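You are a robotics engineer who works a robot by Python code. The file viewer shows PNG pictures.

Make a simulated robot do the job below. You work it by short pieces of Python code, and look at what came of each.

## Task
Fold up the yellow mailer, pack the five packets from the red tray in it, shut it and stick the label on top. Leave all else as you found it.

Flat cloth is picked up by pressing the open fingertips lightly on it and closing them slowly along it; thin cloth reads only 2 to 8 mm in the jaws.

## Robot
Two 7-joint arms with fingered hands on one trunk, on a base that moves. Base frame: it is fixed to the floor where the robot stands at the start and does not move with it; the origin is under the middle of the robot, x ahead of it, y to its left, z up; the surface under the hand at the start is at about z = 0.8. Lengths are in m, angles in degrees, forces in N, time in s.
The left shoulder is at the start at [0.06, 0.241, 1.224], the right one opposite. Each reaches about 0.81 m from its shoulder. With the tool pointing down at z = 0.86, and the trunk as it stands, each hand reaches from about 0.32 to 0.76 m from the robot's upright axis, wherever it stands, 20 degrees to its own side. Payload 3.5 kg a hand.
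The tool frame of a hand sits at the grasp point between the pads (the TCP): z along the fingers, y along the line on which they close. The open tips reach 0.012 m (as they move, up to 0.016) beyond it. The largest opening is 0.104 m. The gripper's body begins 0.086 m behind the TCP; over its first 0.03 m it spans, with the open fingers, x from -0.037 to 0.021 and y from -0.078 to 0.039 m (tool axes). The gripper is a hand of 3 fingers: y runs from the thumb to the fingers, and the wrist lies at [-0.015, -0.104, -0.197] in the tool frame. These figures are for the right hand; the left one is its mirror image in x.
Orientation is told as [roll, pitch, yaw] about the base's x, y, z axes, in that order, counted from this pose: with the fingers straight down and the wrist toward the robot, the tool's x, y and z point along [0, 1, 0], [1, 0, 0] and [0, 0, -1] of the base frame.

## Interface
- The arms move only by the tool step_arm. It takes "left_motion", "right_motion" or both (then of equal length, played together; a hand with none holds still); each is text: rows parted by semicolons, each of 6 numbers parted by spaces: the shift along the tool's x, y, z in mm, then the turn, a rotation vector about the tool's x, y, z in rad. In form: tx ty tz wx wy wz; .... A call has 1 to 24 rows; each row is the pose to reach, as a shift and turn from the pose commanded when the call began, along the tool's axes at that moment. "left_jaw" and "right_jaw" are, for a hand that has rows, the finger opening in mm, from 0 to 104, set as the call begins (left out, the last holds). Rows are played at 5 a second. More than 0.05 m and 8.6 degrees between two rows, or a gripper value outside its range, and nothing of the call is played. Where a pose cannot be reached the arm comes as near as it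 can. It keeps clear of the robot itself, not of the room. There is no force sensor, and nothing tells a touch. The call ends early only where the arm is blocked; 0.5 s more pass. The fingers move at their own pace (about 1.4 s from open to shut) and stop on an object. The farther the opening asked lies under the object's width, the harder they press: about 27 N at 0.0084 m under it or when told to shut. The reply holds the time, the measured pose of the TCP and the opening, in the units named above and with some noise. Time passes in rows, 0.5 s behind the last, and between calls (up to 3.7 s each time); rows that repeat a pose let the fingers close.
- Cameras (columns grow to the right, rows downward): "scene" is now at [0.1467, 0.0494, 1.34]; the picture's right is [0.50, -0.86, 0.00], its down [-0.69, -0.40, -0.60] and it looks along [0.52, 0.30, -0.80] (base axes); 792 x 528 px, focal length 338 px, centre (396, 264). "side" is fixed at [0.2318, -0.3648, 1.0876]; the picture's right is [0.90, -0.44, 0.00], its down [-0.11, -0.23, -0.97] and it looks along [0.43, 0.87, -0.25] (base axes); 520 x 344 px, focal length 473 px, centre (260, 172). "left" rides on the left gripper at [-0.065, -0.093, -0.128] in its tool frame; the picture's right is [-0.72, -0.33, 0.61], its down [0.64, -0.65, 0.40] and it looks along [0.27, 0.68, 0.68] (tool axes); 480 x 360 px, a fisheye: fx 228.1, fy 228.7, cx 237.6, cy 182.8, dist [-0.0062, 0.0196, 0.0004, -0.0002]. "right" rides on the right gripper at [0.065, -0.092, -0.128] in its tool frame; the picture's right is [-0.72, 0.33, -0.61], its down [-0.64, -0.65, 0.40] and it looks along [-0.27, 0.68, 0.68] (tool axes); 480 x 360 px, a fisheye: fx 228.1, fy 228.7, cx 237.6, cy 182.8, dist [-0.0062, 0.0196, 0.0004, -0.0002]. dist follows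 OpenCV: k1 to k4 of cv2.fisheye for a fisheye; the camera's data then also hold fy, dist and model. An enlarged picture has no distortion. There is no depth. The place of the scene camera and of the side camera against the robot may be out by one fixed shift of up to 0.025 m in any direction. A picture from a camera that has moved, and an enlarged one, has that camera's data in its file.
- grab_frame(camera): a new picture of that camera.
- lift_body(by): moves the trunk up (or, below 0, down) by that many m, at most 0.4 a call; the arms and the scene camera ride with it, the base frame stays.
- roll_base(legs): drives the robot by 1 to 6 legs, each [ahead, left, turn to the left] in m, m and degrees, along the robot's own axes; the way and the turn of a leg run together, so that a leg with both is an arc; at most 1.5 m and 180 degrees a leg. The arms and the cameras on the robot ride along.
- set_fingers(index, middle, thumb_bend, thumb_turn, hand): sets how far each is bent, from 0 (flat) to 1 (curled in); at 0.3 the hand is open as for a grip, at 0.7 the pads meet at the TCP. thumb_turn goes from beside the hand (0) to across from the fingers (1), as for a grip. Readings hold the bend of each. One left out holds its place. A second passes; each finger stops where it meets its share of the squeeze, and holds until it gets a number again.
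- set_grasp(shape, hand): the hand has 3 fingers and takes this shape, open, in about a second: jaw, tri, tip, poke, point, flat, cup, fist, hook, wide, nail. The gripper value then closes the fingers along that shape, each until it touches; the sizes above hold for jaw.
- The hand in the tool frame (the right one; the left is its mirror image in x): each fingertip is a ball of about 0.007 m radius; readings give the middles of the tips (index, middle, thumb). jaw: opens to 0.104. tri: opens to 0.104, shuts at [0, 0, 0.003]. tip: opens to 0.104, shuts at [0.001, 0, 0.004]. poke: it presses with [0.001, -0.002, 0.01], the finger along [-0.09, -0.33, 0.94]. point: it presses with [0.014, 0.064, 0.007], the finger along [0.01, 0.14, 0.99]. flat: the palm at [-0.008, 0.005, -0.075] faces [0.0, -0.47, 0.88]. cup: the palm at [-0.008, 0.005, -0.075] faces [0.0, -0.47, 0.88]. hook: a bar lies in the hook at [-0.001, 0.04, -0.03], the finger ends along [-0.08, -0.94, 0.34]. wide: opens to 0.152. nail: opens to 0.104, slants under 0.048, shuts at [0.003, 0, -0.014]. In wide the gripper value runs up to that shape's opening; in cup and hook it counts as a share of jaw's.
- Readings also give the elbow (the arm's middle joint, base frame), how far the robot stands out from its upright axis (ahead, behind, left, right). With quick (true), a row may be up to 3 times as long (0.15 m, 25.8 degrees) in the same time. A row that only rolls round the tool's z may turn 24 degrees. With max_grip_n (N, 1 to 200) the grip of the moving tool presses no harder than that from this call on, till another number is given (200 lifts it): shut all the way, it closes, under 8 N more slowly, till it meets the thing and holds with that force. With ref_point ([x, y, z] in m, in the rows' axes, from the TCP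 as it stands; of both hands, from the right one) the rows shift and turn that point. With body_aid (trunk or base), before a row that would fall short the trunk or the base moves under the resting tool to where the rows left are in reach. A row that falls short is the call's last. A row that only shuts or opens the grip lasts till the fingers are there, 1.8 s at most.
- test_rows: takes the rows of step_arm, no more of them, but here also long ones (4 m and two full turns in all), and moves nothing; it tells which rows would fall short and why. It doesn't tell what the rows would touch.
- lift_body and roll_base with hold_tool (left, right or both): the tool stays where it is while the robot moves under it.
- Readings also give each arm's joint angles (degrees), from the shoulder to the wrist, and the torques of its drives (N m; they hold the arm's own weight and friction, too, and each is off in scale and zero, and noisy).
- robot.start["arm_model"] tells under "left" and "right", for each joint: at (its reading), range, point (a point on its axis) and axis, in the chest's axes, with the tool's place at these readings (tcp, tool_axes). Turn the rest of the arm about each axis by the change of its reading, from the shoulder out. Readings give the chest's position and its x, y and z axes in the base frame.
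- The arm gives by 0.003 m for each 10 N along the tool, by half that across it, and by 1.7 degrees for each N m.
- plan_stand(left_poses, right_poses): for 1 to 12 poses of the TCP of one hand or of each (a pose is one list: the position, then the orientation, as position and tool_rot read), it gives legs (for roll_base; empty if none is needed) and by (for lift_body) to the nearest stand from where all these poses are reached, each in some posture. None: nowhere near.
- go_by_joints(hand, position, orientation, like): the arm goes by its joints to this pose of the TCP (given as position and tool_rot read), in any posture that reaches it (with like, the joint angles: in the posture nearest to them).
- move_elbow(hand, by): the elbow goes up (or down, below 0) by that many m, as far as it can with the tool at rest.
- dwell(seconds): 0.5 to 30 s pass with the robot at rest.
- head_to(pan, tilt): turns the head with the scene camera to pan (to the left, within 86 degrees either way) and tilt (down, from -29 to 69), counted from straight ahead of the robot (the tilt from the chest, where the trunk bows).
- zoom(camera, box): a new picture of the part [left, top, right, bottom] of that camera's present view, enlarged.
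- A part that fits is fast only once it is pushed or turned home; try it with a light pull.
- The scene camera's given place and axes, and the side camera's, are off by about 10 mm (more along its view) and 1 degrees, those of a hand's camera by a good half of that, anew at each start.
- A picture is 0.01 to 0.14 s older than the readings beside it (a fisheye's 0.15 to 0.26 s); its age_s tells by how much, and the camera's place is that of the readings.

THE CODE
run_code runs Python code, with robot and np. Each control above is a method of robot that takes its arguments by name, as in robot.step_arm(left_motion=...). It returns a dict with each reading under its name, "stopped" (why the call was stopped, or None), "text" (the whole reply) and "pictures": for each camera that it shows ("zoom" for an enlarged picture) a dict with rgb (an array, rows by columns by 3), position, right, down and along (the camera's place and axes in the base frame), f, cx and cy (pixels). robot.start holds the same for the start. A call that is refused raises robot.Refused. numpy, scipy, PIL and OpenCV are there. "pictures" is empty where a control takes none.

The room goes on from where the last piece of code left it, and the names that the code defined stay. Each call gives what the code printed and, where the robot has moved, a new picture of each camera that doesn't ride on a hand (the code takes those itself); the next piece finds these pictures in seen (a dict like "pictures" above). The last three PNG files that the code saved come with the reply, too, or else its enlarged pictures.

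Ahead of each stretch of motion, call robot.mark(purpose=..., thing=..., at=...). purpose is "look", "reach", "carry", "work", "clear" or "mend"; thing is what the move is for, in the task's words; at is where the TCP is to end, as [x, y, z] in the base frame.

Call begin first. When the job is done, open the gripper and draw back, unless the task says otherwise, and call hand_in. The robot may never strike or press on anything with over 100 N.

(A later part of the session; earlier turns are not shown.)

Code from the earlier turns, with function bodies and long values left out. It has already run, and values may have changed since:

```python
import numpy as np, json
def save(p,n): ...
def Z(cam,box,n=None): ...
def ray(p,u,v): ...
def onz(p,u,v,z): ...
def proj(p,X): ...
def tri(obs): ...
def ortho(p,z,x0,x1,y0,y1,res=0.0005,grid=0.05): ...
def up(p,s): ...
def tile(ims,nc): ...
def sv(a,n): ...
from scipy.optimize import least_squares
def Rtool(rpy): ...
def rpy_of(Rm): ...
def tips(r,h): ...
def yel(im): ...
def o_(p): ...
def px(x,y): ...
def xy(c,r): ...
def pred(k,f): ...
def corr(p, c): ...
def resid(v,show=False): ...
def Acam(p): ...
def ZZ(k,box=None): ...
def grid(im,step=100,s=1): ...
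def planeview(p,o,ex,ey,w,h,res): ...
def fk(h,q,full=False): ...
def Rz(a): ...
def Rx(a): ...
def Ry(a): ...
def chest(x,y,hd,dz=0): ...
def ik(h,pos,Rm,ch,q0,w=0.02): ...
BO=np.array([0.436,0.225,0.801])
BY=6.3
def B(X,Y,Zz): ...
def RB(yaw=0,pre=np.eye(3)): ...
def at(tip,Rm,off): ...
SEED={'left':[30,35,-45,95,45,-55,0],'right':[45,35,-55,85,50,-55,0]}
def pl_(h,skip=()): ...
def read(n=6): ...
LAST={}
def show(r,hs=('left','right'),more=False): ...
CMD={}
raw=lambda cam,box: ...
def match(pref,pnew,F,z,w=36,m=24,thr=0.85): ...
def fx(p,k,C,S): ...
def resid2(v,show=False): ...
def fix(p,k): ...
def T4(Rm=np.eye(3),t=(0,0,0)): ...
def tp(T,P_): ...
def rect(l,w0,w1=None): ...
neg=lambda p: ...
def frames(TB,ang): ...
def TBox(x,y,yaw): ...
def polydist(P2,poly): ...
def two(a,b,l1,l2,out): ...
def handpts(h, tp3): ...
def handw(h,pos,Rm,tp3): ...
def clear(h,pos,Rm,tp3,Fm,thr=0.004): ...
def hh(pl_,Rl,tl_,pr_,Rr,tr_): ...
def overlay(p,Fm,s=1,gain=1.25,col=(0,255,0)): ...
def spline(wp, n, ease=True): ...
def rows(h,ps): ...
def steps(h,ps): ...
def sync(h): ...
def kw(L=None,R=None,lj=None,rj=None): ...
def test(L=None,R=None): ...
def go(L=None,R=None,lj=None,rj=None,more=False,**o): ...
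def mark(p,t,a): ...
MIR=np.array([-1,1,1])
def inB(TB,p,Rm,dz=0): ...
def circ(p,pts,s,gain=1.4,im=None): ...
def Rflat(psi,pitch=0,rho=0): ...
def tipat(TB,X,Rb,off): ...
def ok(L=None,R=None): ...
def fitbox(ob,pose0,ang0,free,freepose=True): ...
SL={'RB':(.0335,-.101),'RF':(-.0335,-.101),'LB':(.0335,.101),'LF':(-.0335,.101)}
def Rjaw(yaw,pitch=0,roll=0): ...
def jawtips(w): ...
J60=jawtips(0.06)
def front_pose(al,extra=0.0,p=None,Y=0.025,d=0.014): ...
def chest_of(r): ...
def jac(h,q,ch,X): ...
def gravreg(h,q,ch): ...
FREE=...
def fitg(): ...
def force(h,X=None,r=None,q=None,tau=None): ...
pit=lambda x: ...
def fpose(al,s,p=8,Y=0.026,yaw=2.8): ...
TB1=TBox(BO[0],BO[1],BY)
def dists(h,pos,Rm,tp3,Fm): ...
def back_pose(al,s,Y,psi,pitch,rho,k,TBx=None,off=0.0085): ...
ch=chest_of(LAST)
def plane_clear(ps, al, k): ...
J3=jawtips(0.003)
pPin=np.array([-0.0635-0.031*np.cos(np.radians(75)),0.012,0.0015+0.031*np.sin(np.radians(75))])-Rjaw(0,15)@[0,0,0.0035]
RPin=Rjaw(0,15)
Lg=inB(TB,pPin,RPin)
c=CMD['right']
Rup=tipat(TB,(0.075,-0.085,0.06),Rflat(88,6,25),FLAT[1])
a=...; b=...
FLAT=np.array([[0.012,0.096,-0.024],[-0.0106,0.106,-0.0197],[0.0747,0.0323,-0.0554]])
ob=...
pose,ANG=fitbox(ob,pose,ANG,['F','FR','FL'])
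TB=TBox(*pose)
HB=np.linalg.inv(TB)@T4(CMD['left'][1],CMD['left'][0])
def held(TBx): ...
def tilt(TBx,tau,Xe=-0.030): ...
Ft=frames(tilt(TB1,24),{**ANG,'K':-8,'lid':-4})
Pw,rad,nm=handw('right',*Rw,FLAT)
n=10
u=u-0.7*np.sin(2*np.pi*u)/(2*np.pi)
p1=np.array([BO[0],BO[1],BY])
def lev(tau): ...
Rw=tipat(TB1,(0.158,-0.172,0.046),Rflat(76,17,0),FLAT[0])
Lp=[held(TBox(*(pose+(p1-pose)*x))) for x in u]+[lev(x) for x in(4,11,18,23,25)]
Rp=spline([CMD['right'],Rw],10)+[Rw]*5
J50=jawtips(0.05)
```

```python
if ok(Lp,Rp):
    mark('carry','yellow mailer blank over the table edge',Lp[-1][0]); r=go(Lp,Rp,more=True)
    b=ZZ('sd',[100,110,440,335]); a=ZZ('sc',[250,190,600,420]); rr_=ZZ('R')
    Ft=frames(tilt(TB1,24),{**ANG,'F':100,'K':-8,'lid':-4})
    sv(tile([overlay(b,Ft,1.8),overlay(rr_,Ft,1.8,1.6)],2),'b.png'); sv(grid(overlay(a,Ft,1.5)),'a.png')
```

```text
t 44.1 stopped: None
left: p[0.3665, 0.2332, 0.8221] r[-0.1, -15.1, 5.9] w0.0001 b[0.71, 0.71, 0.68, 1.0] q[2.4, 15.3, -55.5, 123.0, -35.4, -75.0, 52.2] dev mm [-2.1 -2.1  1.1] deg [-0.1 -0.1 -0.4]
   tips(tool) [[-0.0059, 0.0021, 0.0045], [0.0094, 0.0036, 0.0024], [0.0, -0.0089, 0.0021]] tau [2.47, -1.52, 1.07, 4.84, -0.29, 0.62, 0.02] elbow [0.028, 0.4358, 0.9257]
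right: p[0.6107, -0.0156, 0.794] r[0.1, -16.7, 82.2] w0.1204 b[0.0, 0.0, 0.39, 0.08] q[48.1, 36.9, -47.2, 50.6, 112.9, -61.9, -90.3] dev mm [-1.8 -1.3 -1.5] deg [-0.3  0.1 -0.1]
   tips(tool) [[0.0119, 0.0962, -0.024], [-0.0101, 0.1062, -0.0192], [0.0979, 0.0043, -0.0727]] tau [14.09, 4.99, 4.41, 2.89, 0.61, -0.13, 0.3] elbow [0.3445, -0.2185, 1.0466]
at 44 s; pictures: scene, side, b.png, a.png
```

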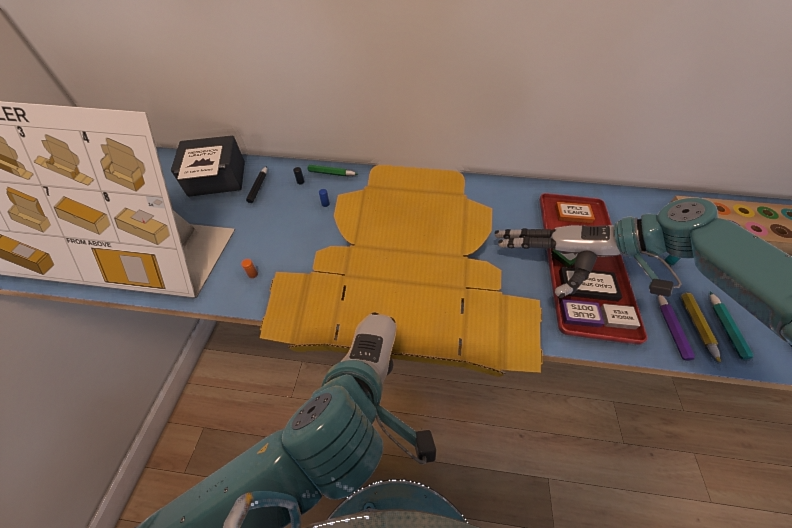

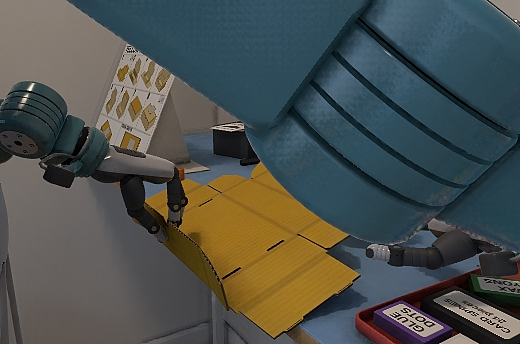

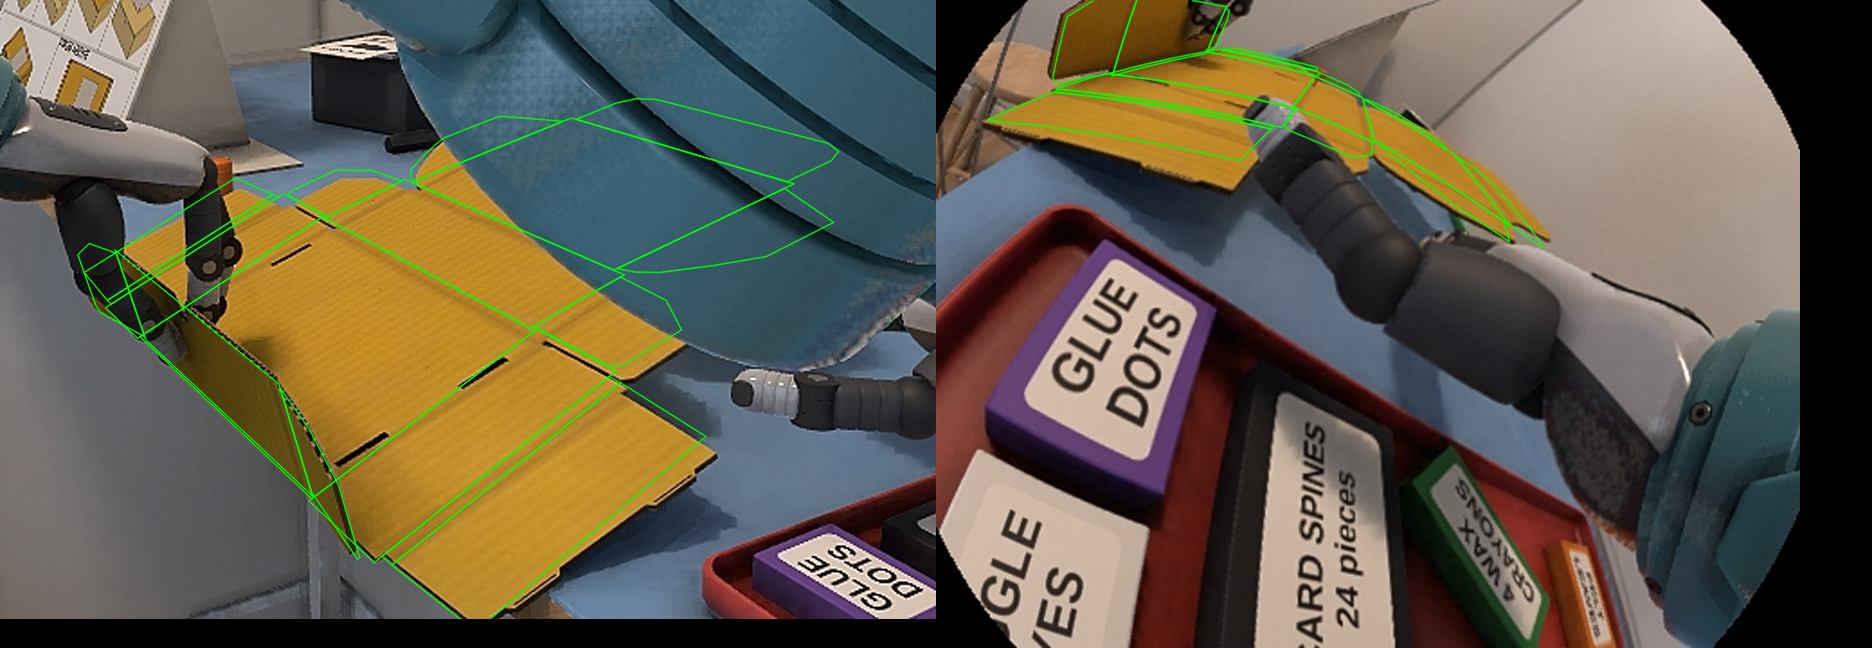

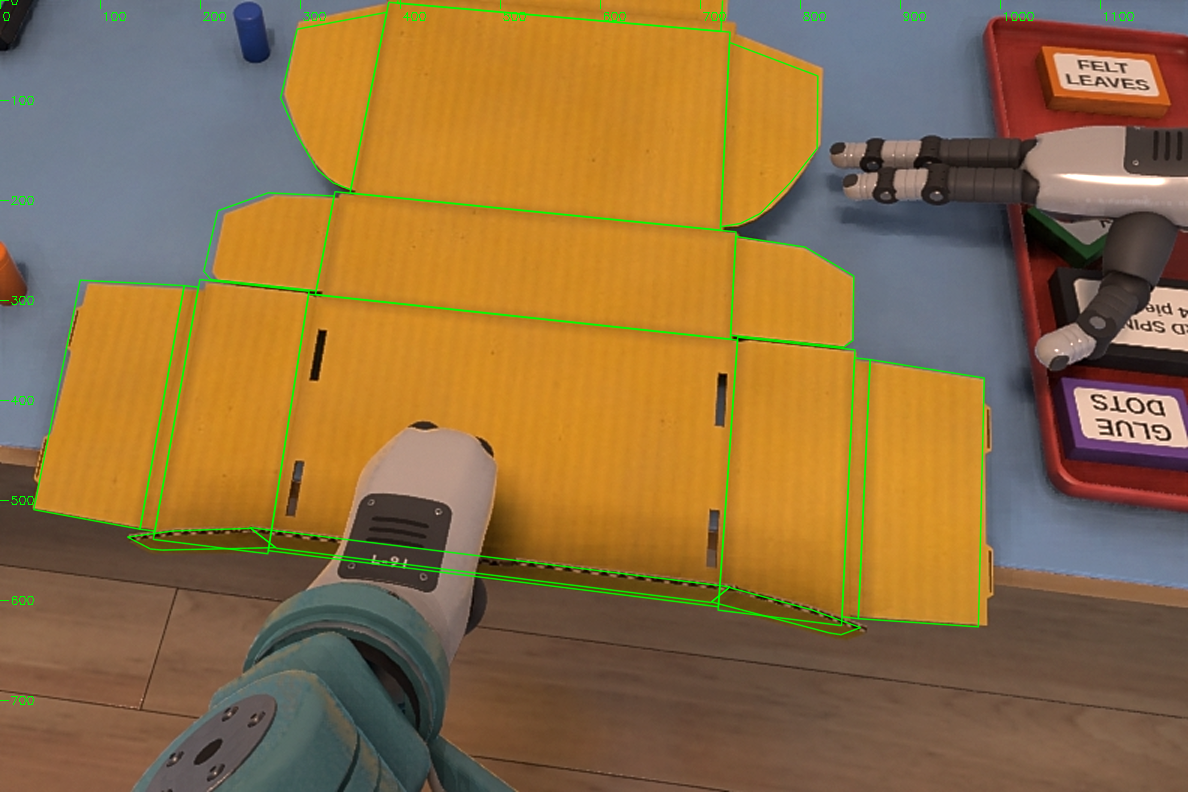

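```python
FLAT=np.array([[0.012,0.096,-0.024],[-0.0103,0.106,-0.0195],[0.098,0.004,-0.0727]])
Ft=frames(tilt(TB1,20),{**ANG,'F':97,'K':-2,'lid':-1})
Rin=tipat(TB1,(0.152,-0.094,0.038),Rflat(80,20,0),FLAT[0]); Rm_=tipat(TB1,(0.154,-0.14,0.038),Rflat(78,20,0),FLAT[0])
Rp=spline([CMD['right'],Rm_,Rin],6)
print([clear('right',*x,FLAT,Ft,0.005) for x in Rp]); Pw,rad,nm=handw('right',*Rm_,FLAT); print((Pw[:,2]-rad)[nm=='cam'].min())
def lf(X,Y,Zz,p): return tipat(TB1,(X,Y,Zz),Rjaw(0,p),J60[0]*MIR)
Lq=[lf(-0.040,0.008,0.034,15),lf(-0.022,-0.008,0.040,15),lf(-0.012,-0.032,0.040,15),lf(-0.006,-0.05,0.034,15),lf(-0.002,-0.055,0.024,17),lf(0.001,-0.055,0.015,21),lf(0.003,-0.055,0.008,25),lf(0.003,-0.055,0.003,27),lf(0.003,-0.055,0.001,27)]
for x,ta in zip(Lq,(16,15,15,15,15,6,0,0,0)): print(clear('left',*x,J60,frames(tilt(TB1,ta),ANG),0.006))
print(clear('left',*Lq[-1],J60,frames(TB1,{**ANG,'K':135})))
if ok(R=Rp):
    mark('reach','lid of the yellow mailer',Rin[0]); r=go(R=Rp)
    a=ZZ('sc',[380,190,600,340]); rr_=ZZ('R'); sv(tile([overlay(a,Ft,1.2),overlay(rr_,Ft,1.8,1.6)],2),'a.png')
```

```text
[[], [], [], ['DR/index1:4', 'DR/index:1'], ['DR/index1:-7', 'DR/index:-7', 'DR/middle1:1', 'DR/middle:5'], ['DR/index1:-8', 'DR/index:-8', 'DR/middle1:-2', 'DR/middle:5']]
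0.8539282456165088
[]
['F/thumb:4']
['F/thumb:-6']
['F/thumb:-9']
['base/index:6', 'base/middle:5', 'F/thumb1:-1', 'F/thumb:-9']
['base/index:2', 'base/middle:1', 'base/thumb:1', 'F/thumb1:-1', 'F/thumb:1']
['base/index:-2', 'base/middle:-3', 'base/thumb:5', 'F/thumb1:6', 'F/thumb:5', 'F/palm:5', 'table/middle:0']
['base/index:-7', 'base/middle:-8', 'F/palm:-2', 'table/middle:-5']
['base/index:-8', 'base/middle:-7', 'F/palm:-4', 'table/middle:-7']
['base/index:-8', 'base/middle:-7', 'F/palm:-4', 'lid/middle1:2', 'lid/middle:2', 'table/middle:-7']
t 45.7 stopped: None
left: p[0.3685, 0.2348, 0.8215] r[-0.1, -15.1, 5.9] w0.0001 b[0.71, 0.71, 0.68, 1.0] q[2.4, 15.3, -55.5, 123.0, -35.3, -75.0, 52.2] dev mm [-0.1 -0.5  0.5] deg [-0.1 -0.1 -0.4]
right: p[0.6035, 0.0639, 0.782] r[0.1, -19.7, 86.1] w0.1203 b[0.0, 0.0, 0.39, 0.08] q[49.8, 28.4, -50.1, 47.2, 113.2, -59.5, -92.0] dev mm [-0.6 -1.7 -1.1] deg [-0.3  0.1 -0.2]
at 46 s; pictures: scene, side, a.png
```

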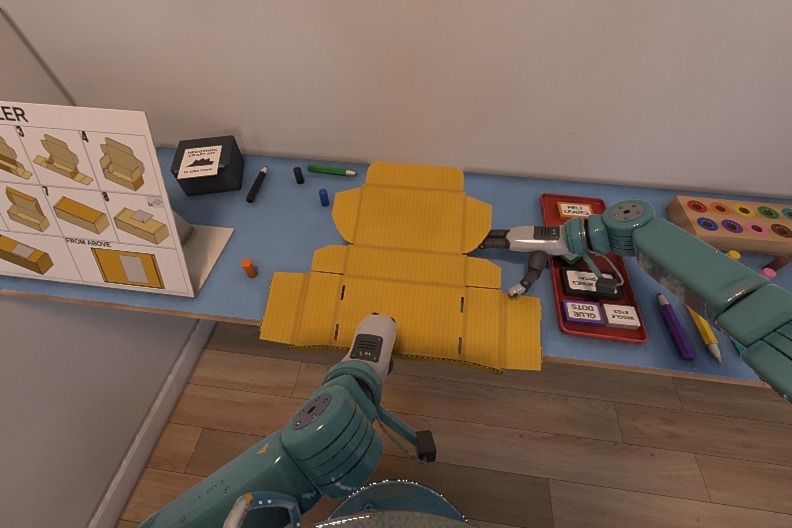

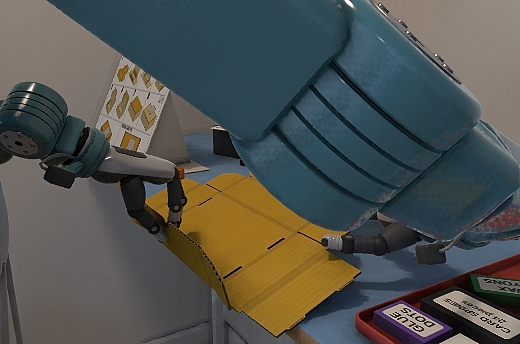

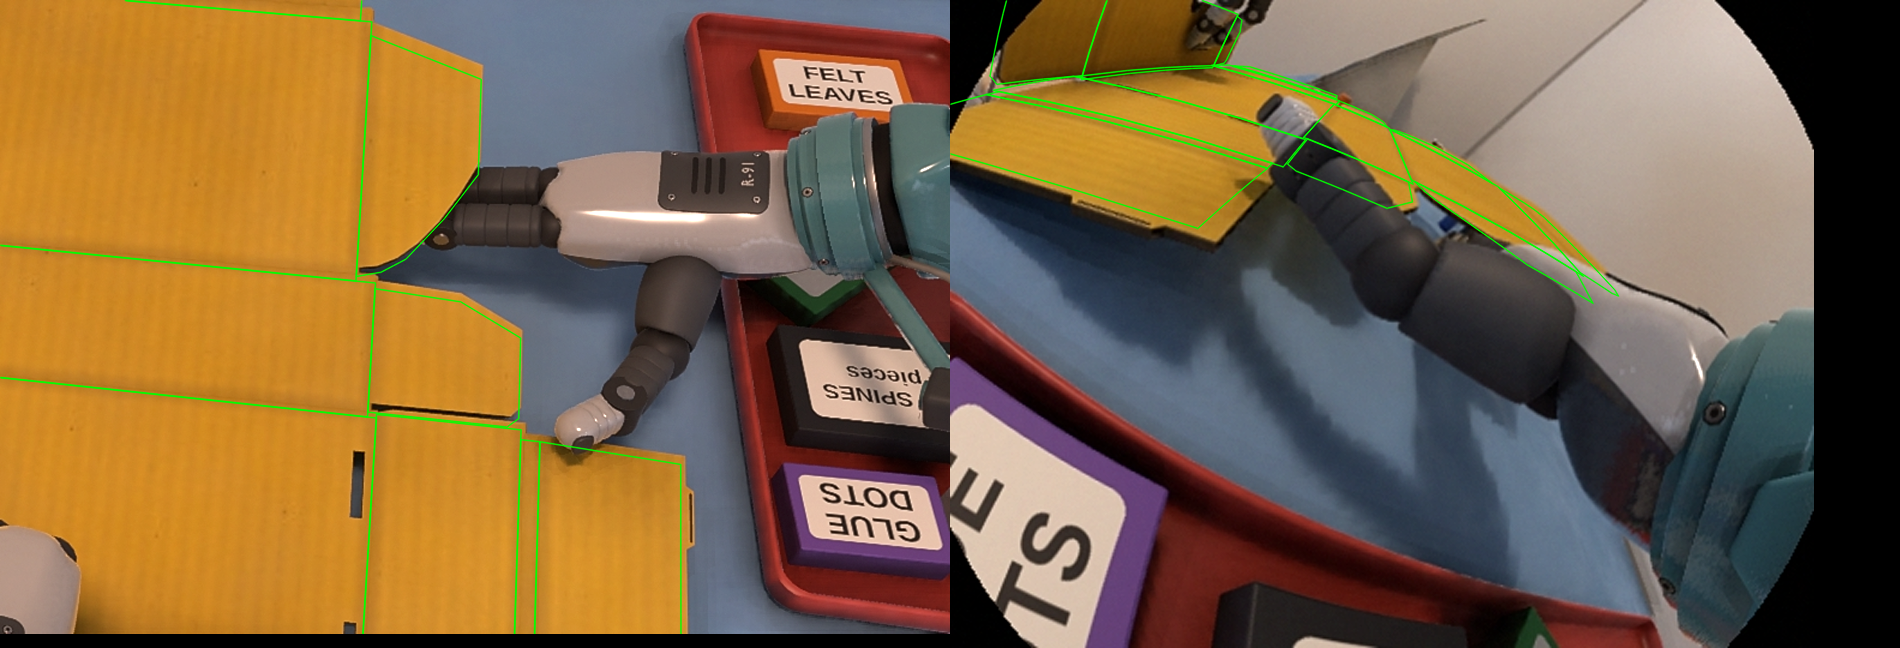

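```python
J66=jawtips(0.066)
def lf(X,Y,Zz,p): return tipat(TB1,(X,Y,Zz),Rjaw(0,p),J66[0]*MIR)
c=CMD['left']
Lq=[c,c,lf(-0.027,0.006,0.034,16),lf(-0.020,-0.012,0.037,17),lf(-0.014,-0.035,0.036,19),lf(-0.009,-0.052,0.030,21),lf(-0.004,-0.055,0.022,23),lf(0.000,-0.055,0.014,24),lf(0.001,-0.055,0.008,24),lf(0.001,-0.055,0.003,24),lf(0.001,-0.055,0.000,24)]
for x,ta in zip(Lq[2:],(17,17,17,17,17,6,0,0,0)): print(clear('left',*x,J66,frames(tilt(TB1,ta),ANG),0.005))
print(clear('left',*Lq[-1],J66,frames(TB1,{**ANG,'K':135})))
if ok(Lq):
    mark('work','hold the base of the yellow mailer down',Lq[-1][0]); r=go(Lq,lj=66,more=True)
    print('L',force('left',tips(LAST,'left')[0]),'R',force('right',tips(LAST,'right')[0]))
    Ft=frames(TB1,{**ANG,'K':32}); a=ZZ('sc',[250,160,600,393]); b=ZZ('sd',[100,110,440,335]); rr_=ZZ('R')
    sv(tile([overlay(b,Ft,1.8),overlay(rr_,Ft,1.8,1.6)],2),'b.png'); sv(grid(overlay(a,Ft,1.5)),'a.png')
```

```text
[]
[]
['F/thumb:2']
['F/thumb:0']
['base/index:3', 'base/middle:3', 'F/thumb1:0', 'F/thumb:1']
['base/index:1', 'base/middle:0']
['base/index:-2', 'base/middle:-3', 'table/middle:0']
['base/index:-7', 'base/middle:-8', 'F/palm:1', 'table/middle:-5']
['base/index:-7', 'base/middle:-6', 'F/palm:-2', 'table/index:-7']
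['base/index:-7', 'base/middle:-6', 'F/palm:-2', 'table/index:-7']
t 49.8 stopped: None
left: p[0.4028, 0.1703, 0.7977] r[0.1, -25.9, 6.5] w0.0676 b[0.44, 0.45, 0.44, 1.0] q[8.3, 7.0, -65.5, 103.3, -52.4, -69.1, 69.1] dev mm [-1.8 -1.9 10.3] deg [ 0.3 -1.9  0.2]
   tips(tool) [[-0.0057, 0.0403, 0.004], [0.0107, 0.0396, 0.0031], [0.0015, -0.0411, 0.0031]] tau [-0.51, 0.61, 1.15, -1.71, 2.26, -0.46, -0.01] elbow [0.0622, 0.3899, 0.9229]
right: p[0.6024, 0.0624, 0.7813] r[0.1, -19.5, 86.0] w0.1199 b[0.02, 0.0, 0.39, 0.08] q[49.8, 28.3, -50.3, 47.1, 113.0, -59.3, -91.9] dev mm [-1.7 -3.2 -1.8] deg [-0.5  0.1 -0.3]
   tips(tool) [[0.0115, 0.0943, -0.0219], [-0.0101, 0.1062, -0.0192], [0.0984, 0.0035, -0.0722]] tau [16.93, 3.11, 4.39, 4.84, 1.57, -0.37, 0.31] elbow [0.3577, -0.177, 1.0359]
L [-7.6  1.4 19.1] R [ 0.6 -0.5 -3.6]
at 50 s; pictures: scene, side, b.png, a.png
```

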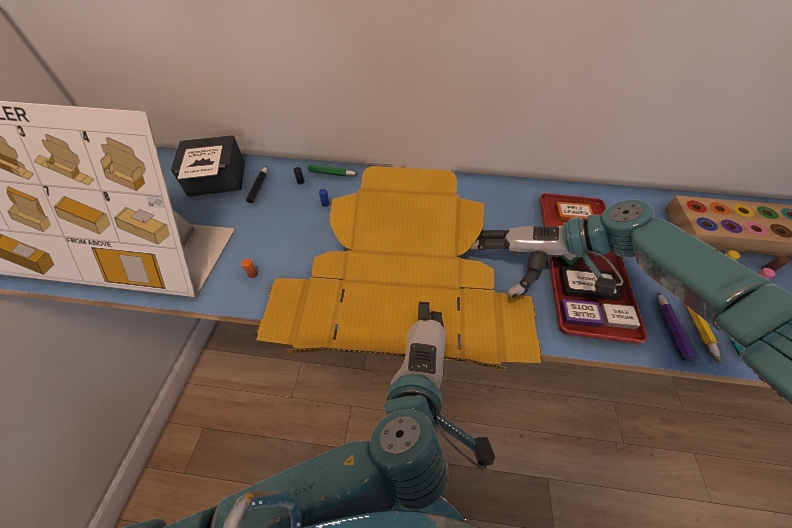

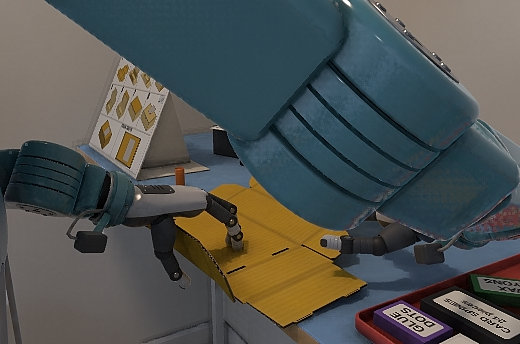

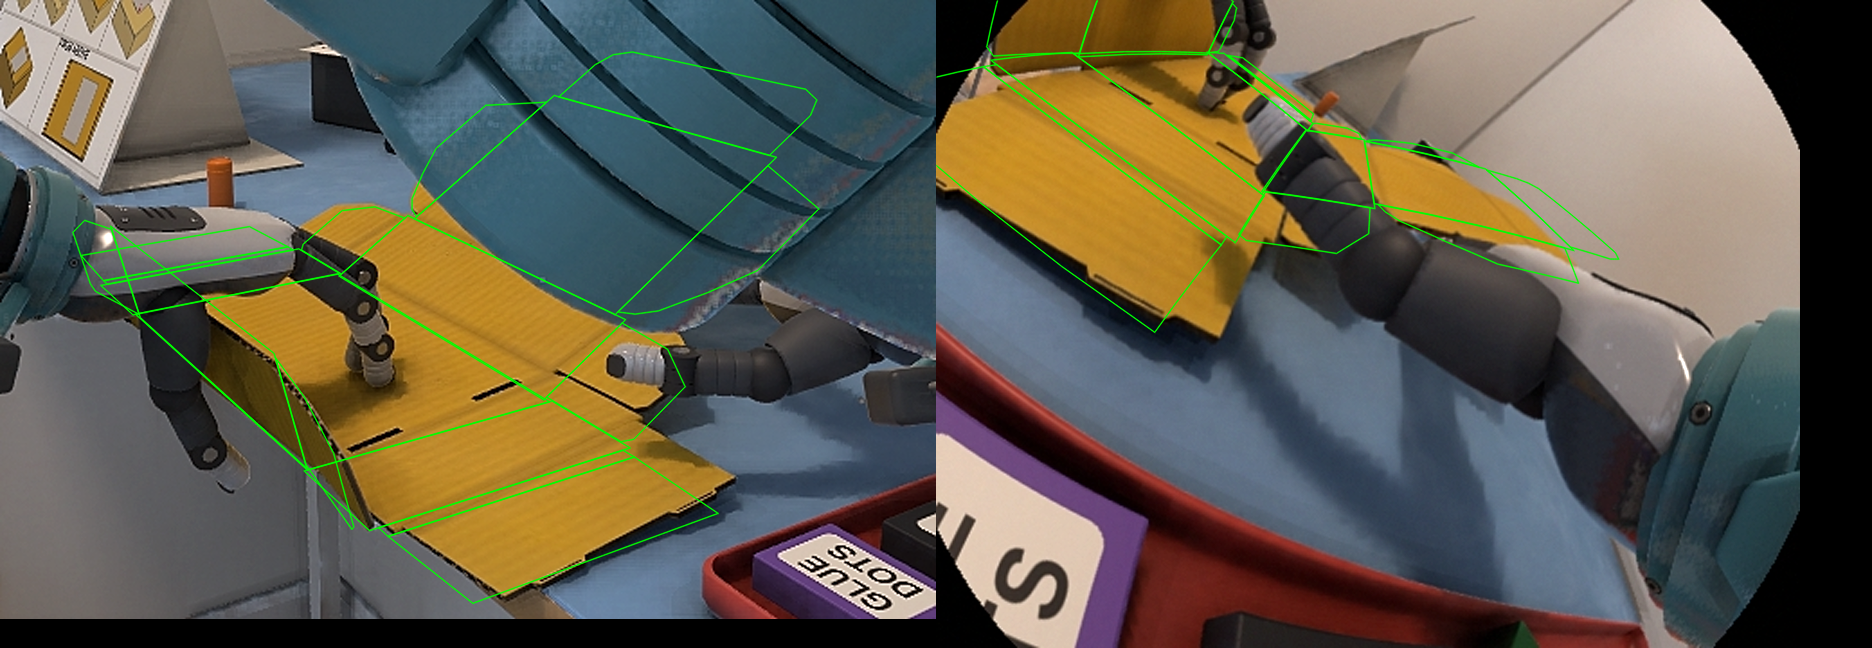

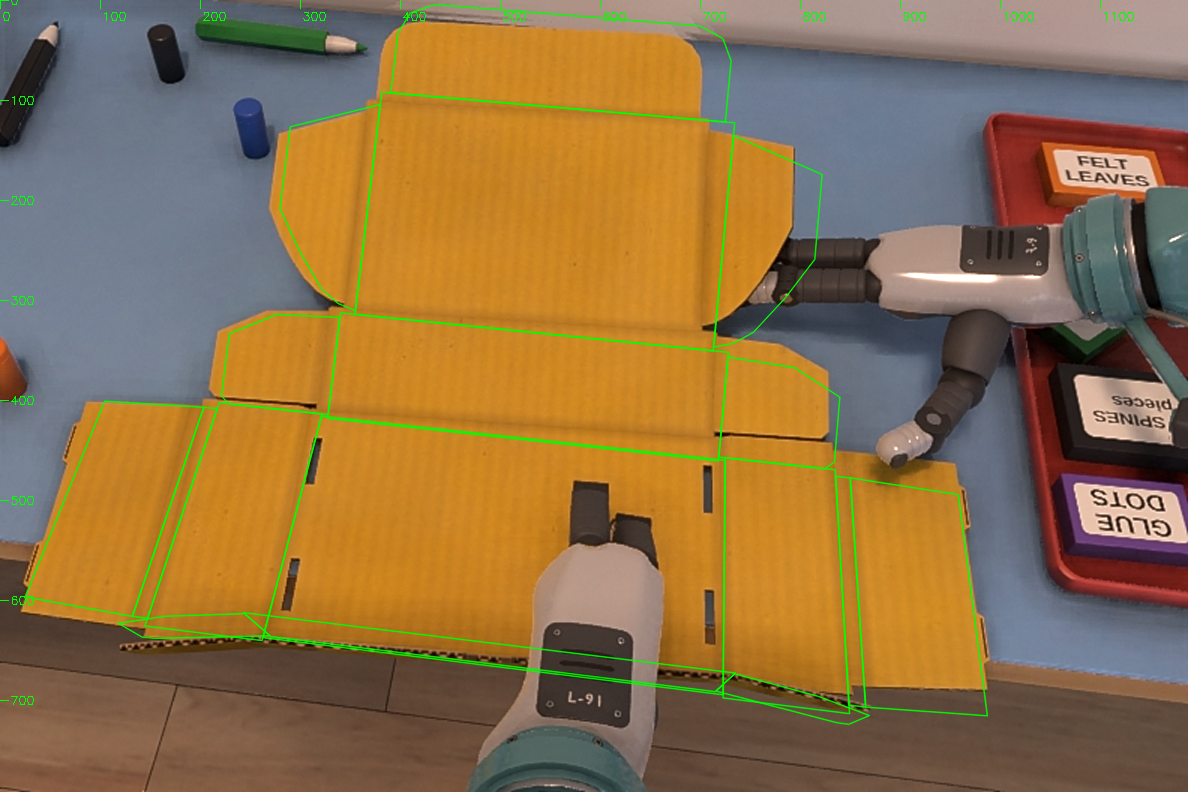

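```python
def TBt(x,y,yaw,tau): return TB1@T4(t=(-.03,0,0))@T4(Ry(-tau))@T4(t=(.03,0,0))@np.linalg.inv(TB1)@TBox(x,y,yaw)
def fitt(ob,p0,ang0,free):
    def f(v):
        an=dict(ang0); an.update(zip(free,v[4:])); Fm=frames(TBt(*v[:4]),an); o=[]
        for p,s,u,v_,k,l in ob:
            X=tp(Fm[k],np.r_[l,0.0015][:3]); o+=list((proj(p,X)-((np.array([u,v_])+.5)/s-.5))/p['f']*np.linalg.norm(X-p['position'])*1000)
        return np.array(o)
    s=least_squares(f,np.r_[p0,[ang0.get(k,0) for k in free]],x_scale=np.r_[.001,.001,1,1,np.ones(len(free))],loss='soft_l1')
    an=dict(ang0); an.update(zip(free,np.round(s.x[4:],1))); print('pose',np.round(s.x[:4],4),{k:float(v_) for k,v_ in an.items()},'res',np.round(np.hypot(s.fun[::2],s.fun[1::2]),1))
    return s.x[:4],an
ob=[(a,1.5,707,489,'base',SL['RB']),(a,1.5,709,617,'base',SL['RF']),(a,1.5,290,585,'base',SL['LF']),(a,1.5,314,461,'base',SL['LB']),(a,1.5,985,688,'RI',(.0545,-.058)),(a,1.5,956,463,'RI',(.0545,.058)),(a,1.5,87,403,'LI',(.0545,-.058)),(a,1.5,22,611,'LI',(.0545,.058)),
(b,1.8,375,439,'base',SL['RF']),(b,1.8,497,390,'base',SL['RB']),(b,1.8,735,480,'RI',(.0545,.058)),(b,1.8,503,595,'RI',(.0545,-.058)),(b,1.8,276,359,'F',(.057,.1045,0)),(b,1.8,362,204,'KL',(.035,-.053)),
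(a,1.5,828,371,'KR',(.0595,.04)),(a,1.5,218,331,'KL',(.0595,-.04)),(a,1.5,793,147,'DR',(.0485,.1)),(a,1.5,279,133,'DL',(.0485,-.1)),(a,1.5,269,208,'DL',(.0485,-.054)),(a,1.5,711,118,'lid',(.124,-.0965)),(a,1.5,368,100,'lid',(.124,.0965))]
pt,ANG=fitt(ob,(BO[0],BO[1],BY,7),{**ANG,'K':18,'lid':5,'DR':10},['F','K','lid','DR'])
print(np.round(tp(np.linalg.inv(TBt(*pt)),np.r_[tips(LAST,'left'),tips(LAST,'right')])*1000,1))
Fm=frames(TBt(*pt),ANG); print(clear('left',np.array(LAST['left_position']),Rtool(LAST['left_tool_rot']),J66,Fm,0.015))
sv(tile([overlay(a,Fm,1.18),overlay(b,Fm,1.8)],2),'a.png')
```

```text
pose [0.439  0.2269 8.7387 5.3948] {'F': 76.4, 'FR': -7.6, 'FL': -8.1, 'K': 16.7, 'lid': 1.3, 'DR': 26.0} res [0.2 0.4 0.8 0.2 1.  1.8 1.2 1.3 0.9 0.8 0.7 0.6 2.1 6.  0.4 0.3 0.3 0.4
 1.  1.4 0.5]
[[  -5.7  -57.6    8.4]
 [  -6.1  -41.2    9. ]
 [ -82.   -47.4  -19.2]
 [ 145.6 -105.4   15.8]
 [ 169.4  -98.3   15. ]
 [  40.4 -186.2   42.7]]
['base/index:-1', 'base/middle:-2', 'F/thumb1:14', 'F/palm:12', 'table/middle:4']
at 50 s; pictures: a.png
```

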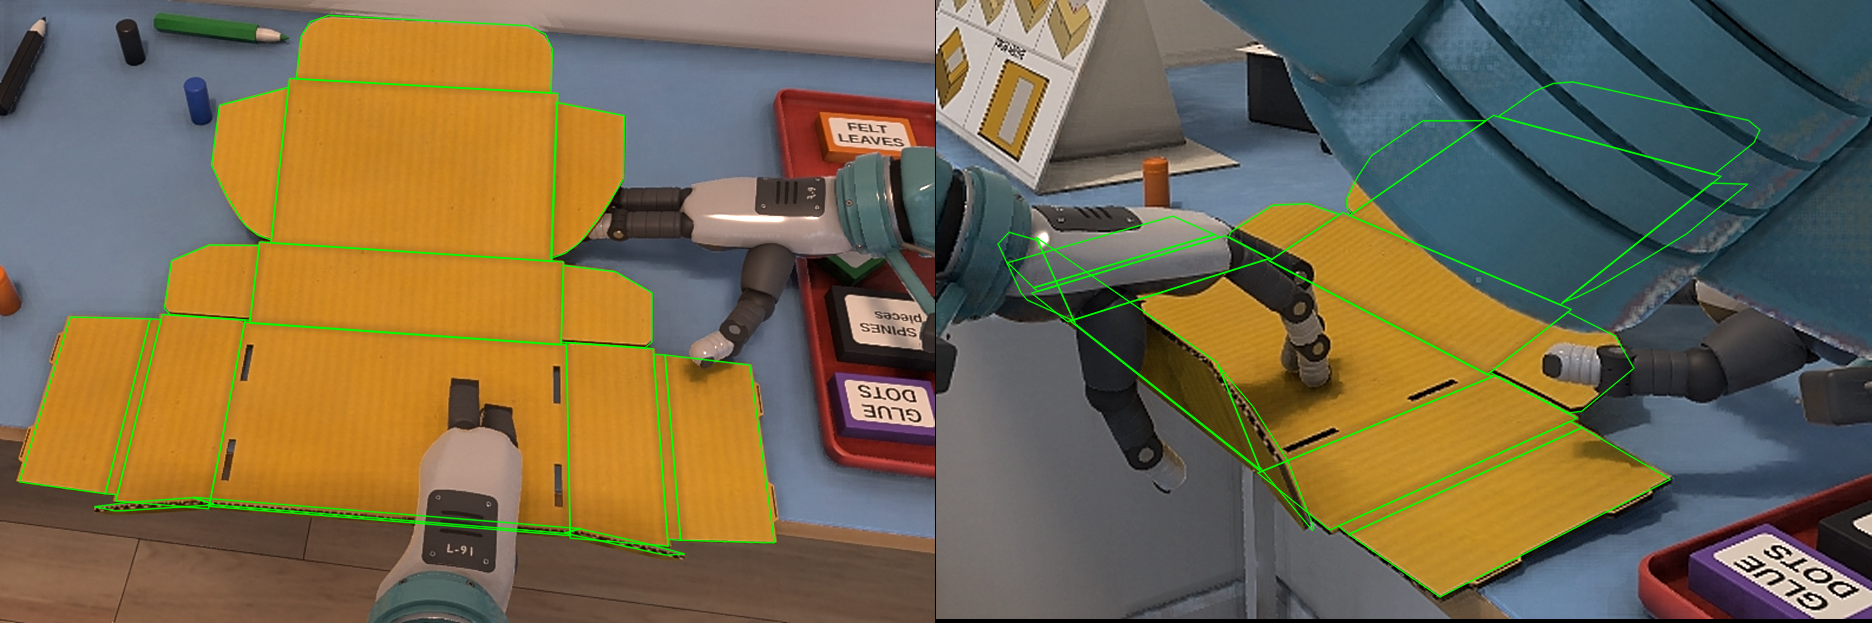

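```python
TB=TBox(*pt[:3])
Lnow=(np.array(LAST['left_position'])+[0,0,-0.003],Rtool(LAST['left_tool_rot']))
for x in(134,138,142): print(x,clear('left',*Lnow,J66,frames(TB,{**ANG,'K':x,'DR':10}),0.006))
def bp(al):
    f=lambda xs,ys:float(np.interp(al,xs,ys))
    T=TBt(*pt[:3],f([17,45,90],[5.4,6,0]))
    return back_pose(al,f([17,140],[.084,.068]),f([17,60],[-.104,-.087]),f([17,85,140],[77.6,96,92]),f([17,90,140],[20,10,6]),0,0,T,off=0.0075)
als=[21,27,34,42,51,60,69,78,87,96,105,113,121,128,134,138]
Rp=[bp(x) for x in als]
for x,p_ in list(zip(als,Rp))[::3]: print(x,clear('right',*p_,FLAT,frames(TBt(*pt[:3],np.interp(x,[17,45,90],[5.4,6,0])),{**ANG,'K':x,'DR':10,'lid':0})),hh(*Lnow,J66,*p_,FLAT))
if ok(R=Rp):
    mark('work','fold the back wall up',Rp[-1][0]); r=go(R=Rp,more=True)
    print('L',force('left',tips(LAST,'left')[0]),'R',force('right',tips(LAST,'right')[0]))
    Ft=frames(TB,{**ANG,'K':138,'DR':10}); a=ZZ('sc',[250,200,600,433]); b=ZZ('sd',[80,110,420,335]); rr_=ZZ('R')
    sv(tile([overlay(b,Ft,1.8),overlay(rr_,Ft,1.8,1.6)],2),'b.png'); sv(grid(overlay(a,Ft,1.5)),'a.png')
```

```text
134 ['base/index:-1', 'base/middle:-2', 'lid/middle1:5', 'lid/middle:5', 'table/middle:1']
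138 ['base/index:-1', 'base/middle:-2', 'lid/index1:6', 'lid/middle1:-1', 'lid/middle:-1', 'lid/palm:5', 'table/middle:1']
142 ['base/index:-1', 'base/middle:-2', 'lid/index1:-4', 'lid/index:4', 'lid/middle1:-8', 'lid/middle:-7', 'lid/palm:-6', 'table/middle:1']
21 ['lid/index:1', 'DR/index1:1', 'DR/index:-9', 'DR/middle1:-4', 'DR/middle:-4'] (121, np.str_('index1'), np.str_('thumb'))
42 ['lid/index:-4', 'DR/index1:-4', 'DR/index:-9', 'DR/middle1:1'] (121, np.str_('index1'), np.str_('thumb'))
69 ['lid/index:-4', 'DR/index1:-8', 'DR/index:-8'] (101, np.str_('middle1'), np.str_('index'))
96 ['lid/index:-1', 'DR/index:-0'] (74, np.str_('middle1'), np.str_('index'))
121 ['lid/index:-1', 'DR/index:2'] (46, np.str_('index1'), np.str_('index'))
138 ['lid/index:-1', 'DR/index:3'] (29, np.str_('index1'), np.str_('index'))
t 53.5 stopped: None
left: p[0.4083, 0.1726, 0.7954] r[0.2, -25.6, 6.6] w0.0684 b[0.45, 0.43, 0.43, 1.0] q[8.7, 7.1, -65.1, 102.7, -51.7, -68.6, 69.0] dev mm [3.7 0.4 8. ] deg [ 0.4 -1.6  0.4]
   tips(tool) [[-0.0057, 0.0403, 0.004], [0.011, 0.0422, 0.0043], [0.0015, -0.0411, 0.0031]] tau [-2.33, -0.73, -1.06, 0.11, 2.34, -0.62, -0.04] elbow [0.0613, 0.3967, 0.9207]
right: p[0.5, 0.0527, 0.821] r[0.3, -6.6, 100.3] w0.1224 b[0.0, 0.0, 0.39, 0.08] q[48.9, 44.8, -61.1, 87.2, 98.8, -58.5, -67.3] dev mm [ 0.8 -1.9  1.9] deg [ 0.4  0.4 -0.6]
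   tips(tool) [[0.0095, 0.0971, -0.0264], [-0.0101, 0.1062, -0.0192], [0.0984, 0.0035, -0.0722]] tau [10.46, 3.28, 3.34, 4.19, 0.57, -0.59, 0.0] elbow [0.3379, -0.2518, 1.0601]
L [ 2.4  1.5 13.6] R [ 3.8 -2.1  2.5]
at 53 s; pictures: scene, side, b.png, a.png
```

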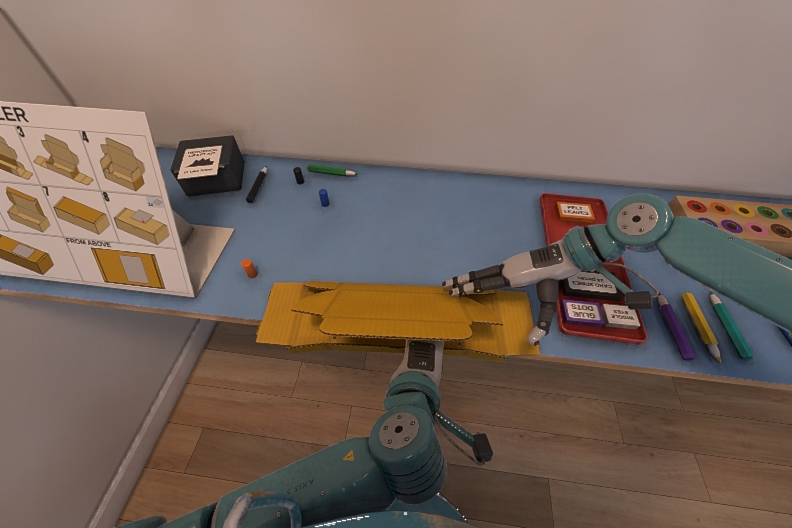

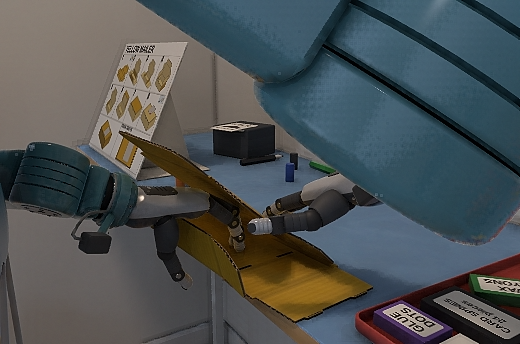

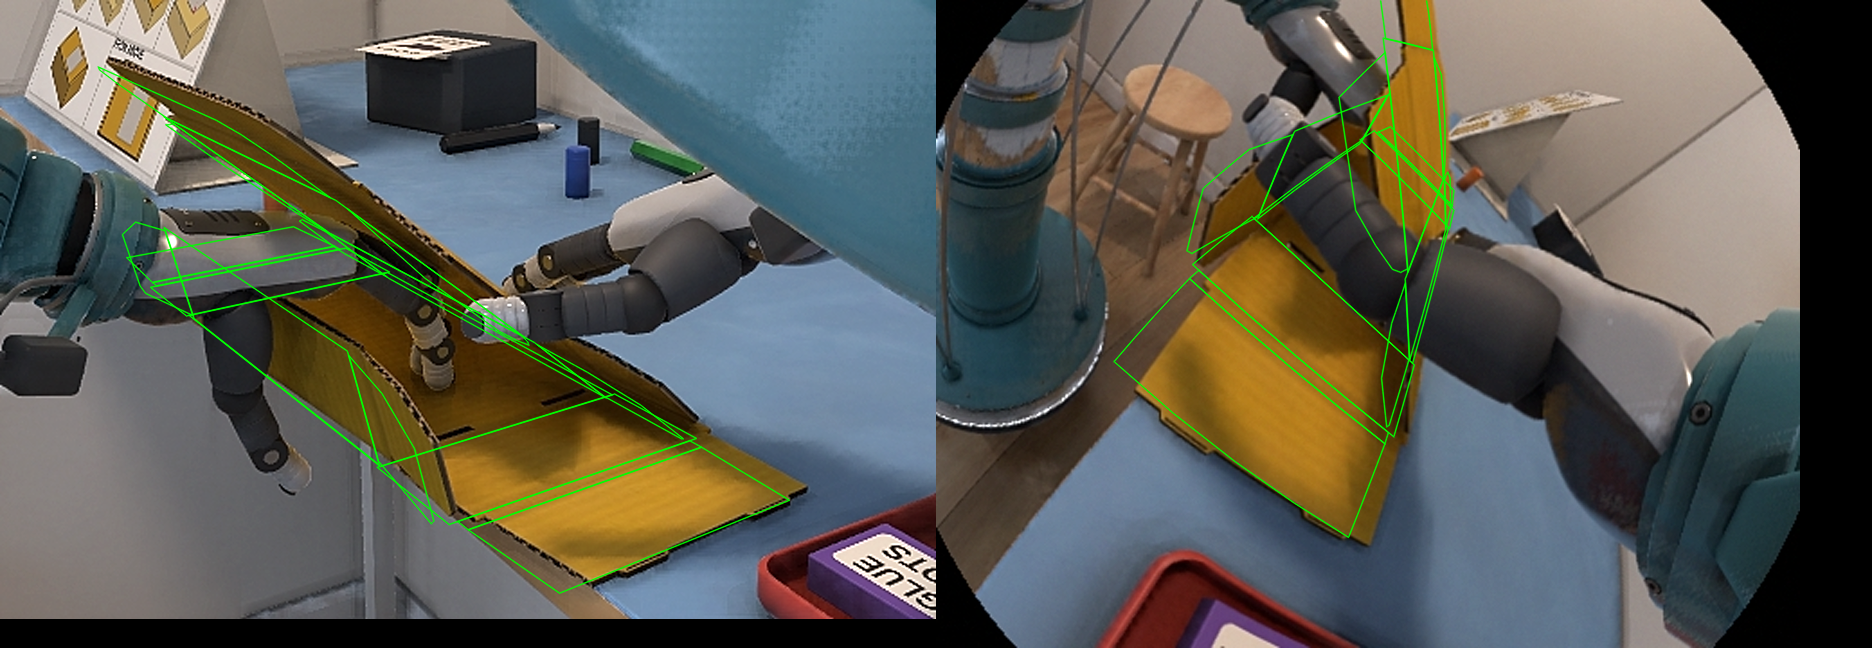

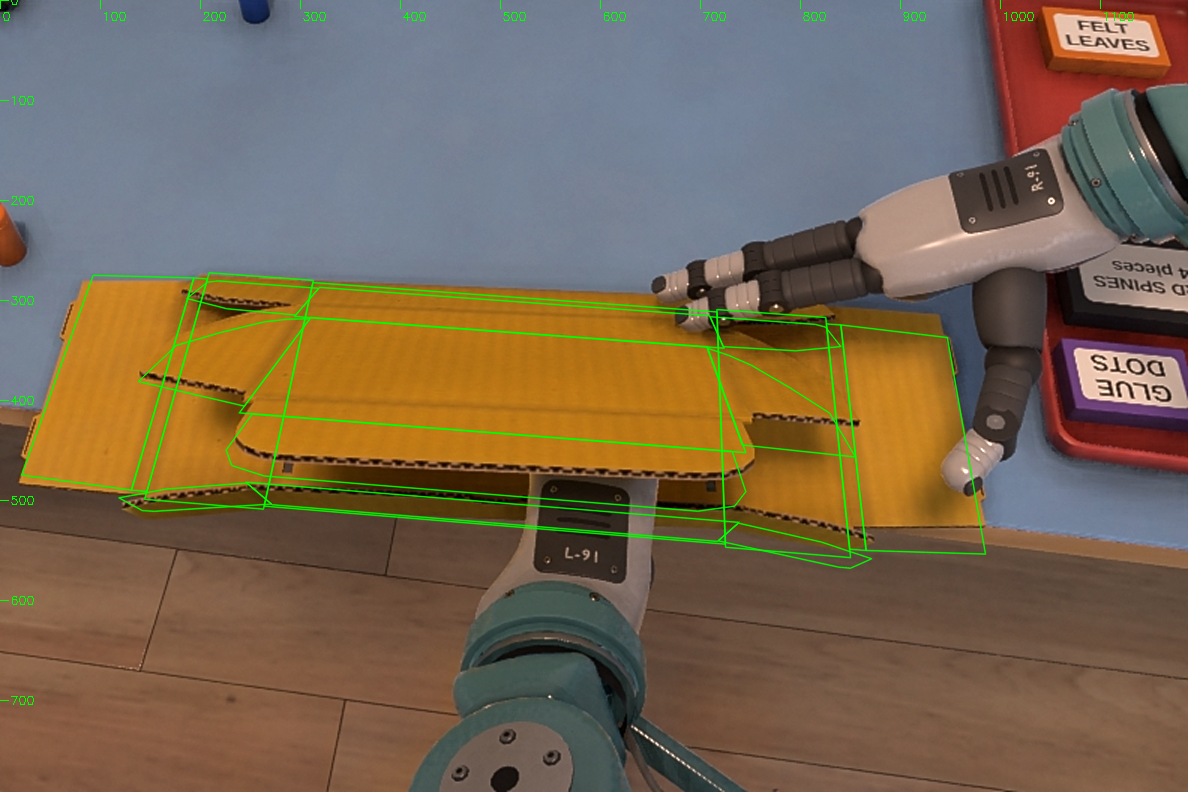

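```python
ob=[(a,1.5,984,525,'RI',(.0545,-.058)),(a,1.5,938,314,'RI',(.0545,.058)),(a,1.5,82,281,'LI',(.0545,-.058)),(a,1.5,19,482,'LI',(.0545,.058)),
(b,1.8,562,398,'base',SL['RB']),(b,1.8,807,488,'RI',(.0545,.058)),(b,1.8,590,580,'RI',(.0545,-.058)),(b,1.8,357,343,'F',(.057,.1045,0)),(a,1.5,737,507,'F',(.057,.1045,0)),
(a,1.5,859,423,'DR',(.0485,.1,0)),(a,1.5,140,374,'DL',(.0485,-.1,0)),(a,1.5,752,415,'DR',(0,.117,0)),(a,1.5,245,394,'DL',(0,-.117,0)),(a,1.5,182,291,'KL',(.0595,-.04,0)),(a,1.5,835,317,'KR',(.0595,.04,0)),(b,1.8,662,385,'KR',(.0595,.04,0)),(a,1.5,873,539,'FR',(.0595,-.04,0)),(a,1.5,122,506,'FL',(.0595,.04,0))]
pose,ANG=fitbox(ob,pt[:3],{**ANG,'K':135,'lid':0,'DR':5,'KR':0,'KL':0},['F','K','lid','DR','KR','KL','FR','FL']); TB=TBox(*pose)
Fm=frames(TB,ANG); Ln=(np.array(LAST['left_position']),Rtool(LAST['left_tool_rot']))
print(np.round(tp(np.linalg.inv(TB),np.r_[tips(LAST,'left'),tips(LAST,'right')])*1000,1)); print(clear('left',*Ln,jawtips(0.068),Fm,0.02))
z1=ZZ('sd',[170,160,300,246]); sv(tile([overlay(a,Fm,1.18),np.clip(up(z1,1.8)*2,0,255)],2),'a.png')
```

```text
pose [ 0.4432  0.2287 10.9331] {'F': 75.8, 'FR': -7.6, 'FL': -8.0, 'K': 138.3, 'lid': -0.6, 'DR': 8.8, 'KR': -4.1, 'KL': -3.7} res [1.3 1.3 1.4 1.  0.7 1.1 0.8 3.6 2.1 0.7 0.3 2.4 1.2 0.6 0.7 0.3 0.3 0.2]
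[[  -7.4  -57.     8.7]
 [  -4.3  -40.5    9.3]
 [ -80.4  -44.3  -25.6]
 [  14.1  -90.1   57.9]
 [  33.7  -80.4   51.7]
 [ -75.7 -187.4   93.1]]
['base/index:-1', 'base/middle:-1', 'base/thumb:20', 'F/thumb1:19', 'F/thumb:20', 'F/palm:7', 'K/middle:19', 'lid/index1:8', 'lid/index:10', 'lid/middle1:-1', 'lid/middle:-1', 'lid/palm:6', 'table/middle:2']
at 53 s; pictures: a.png
```

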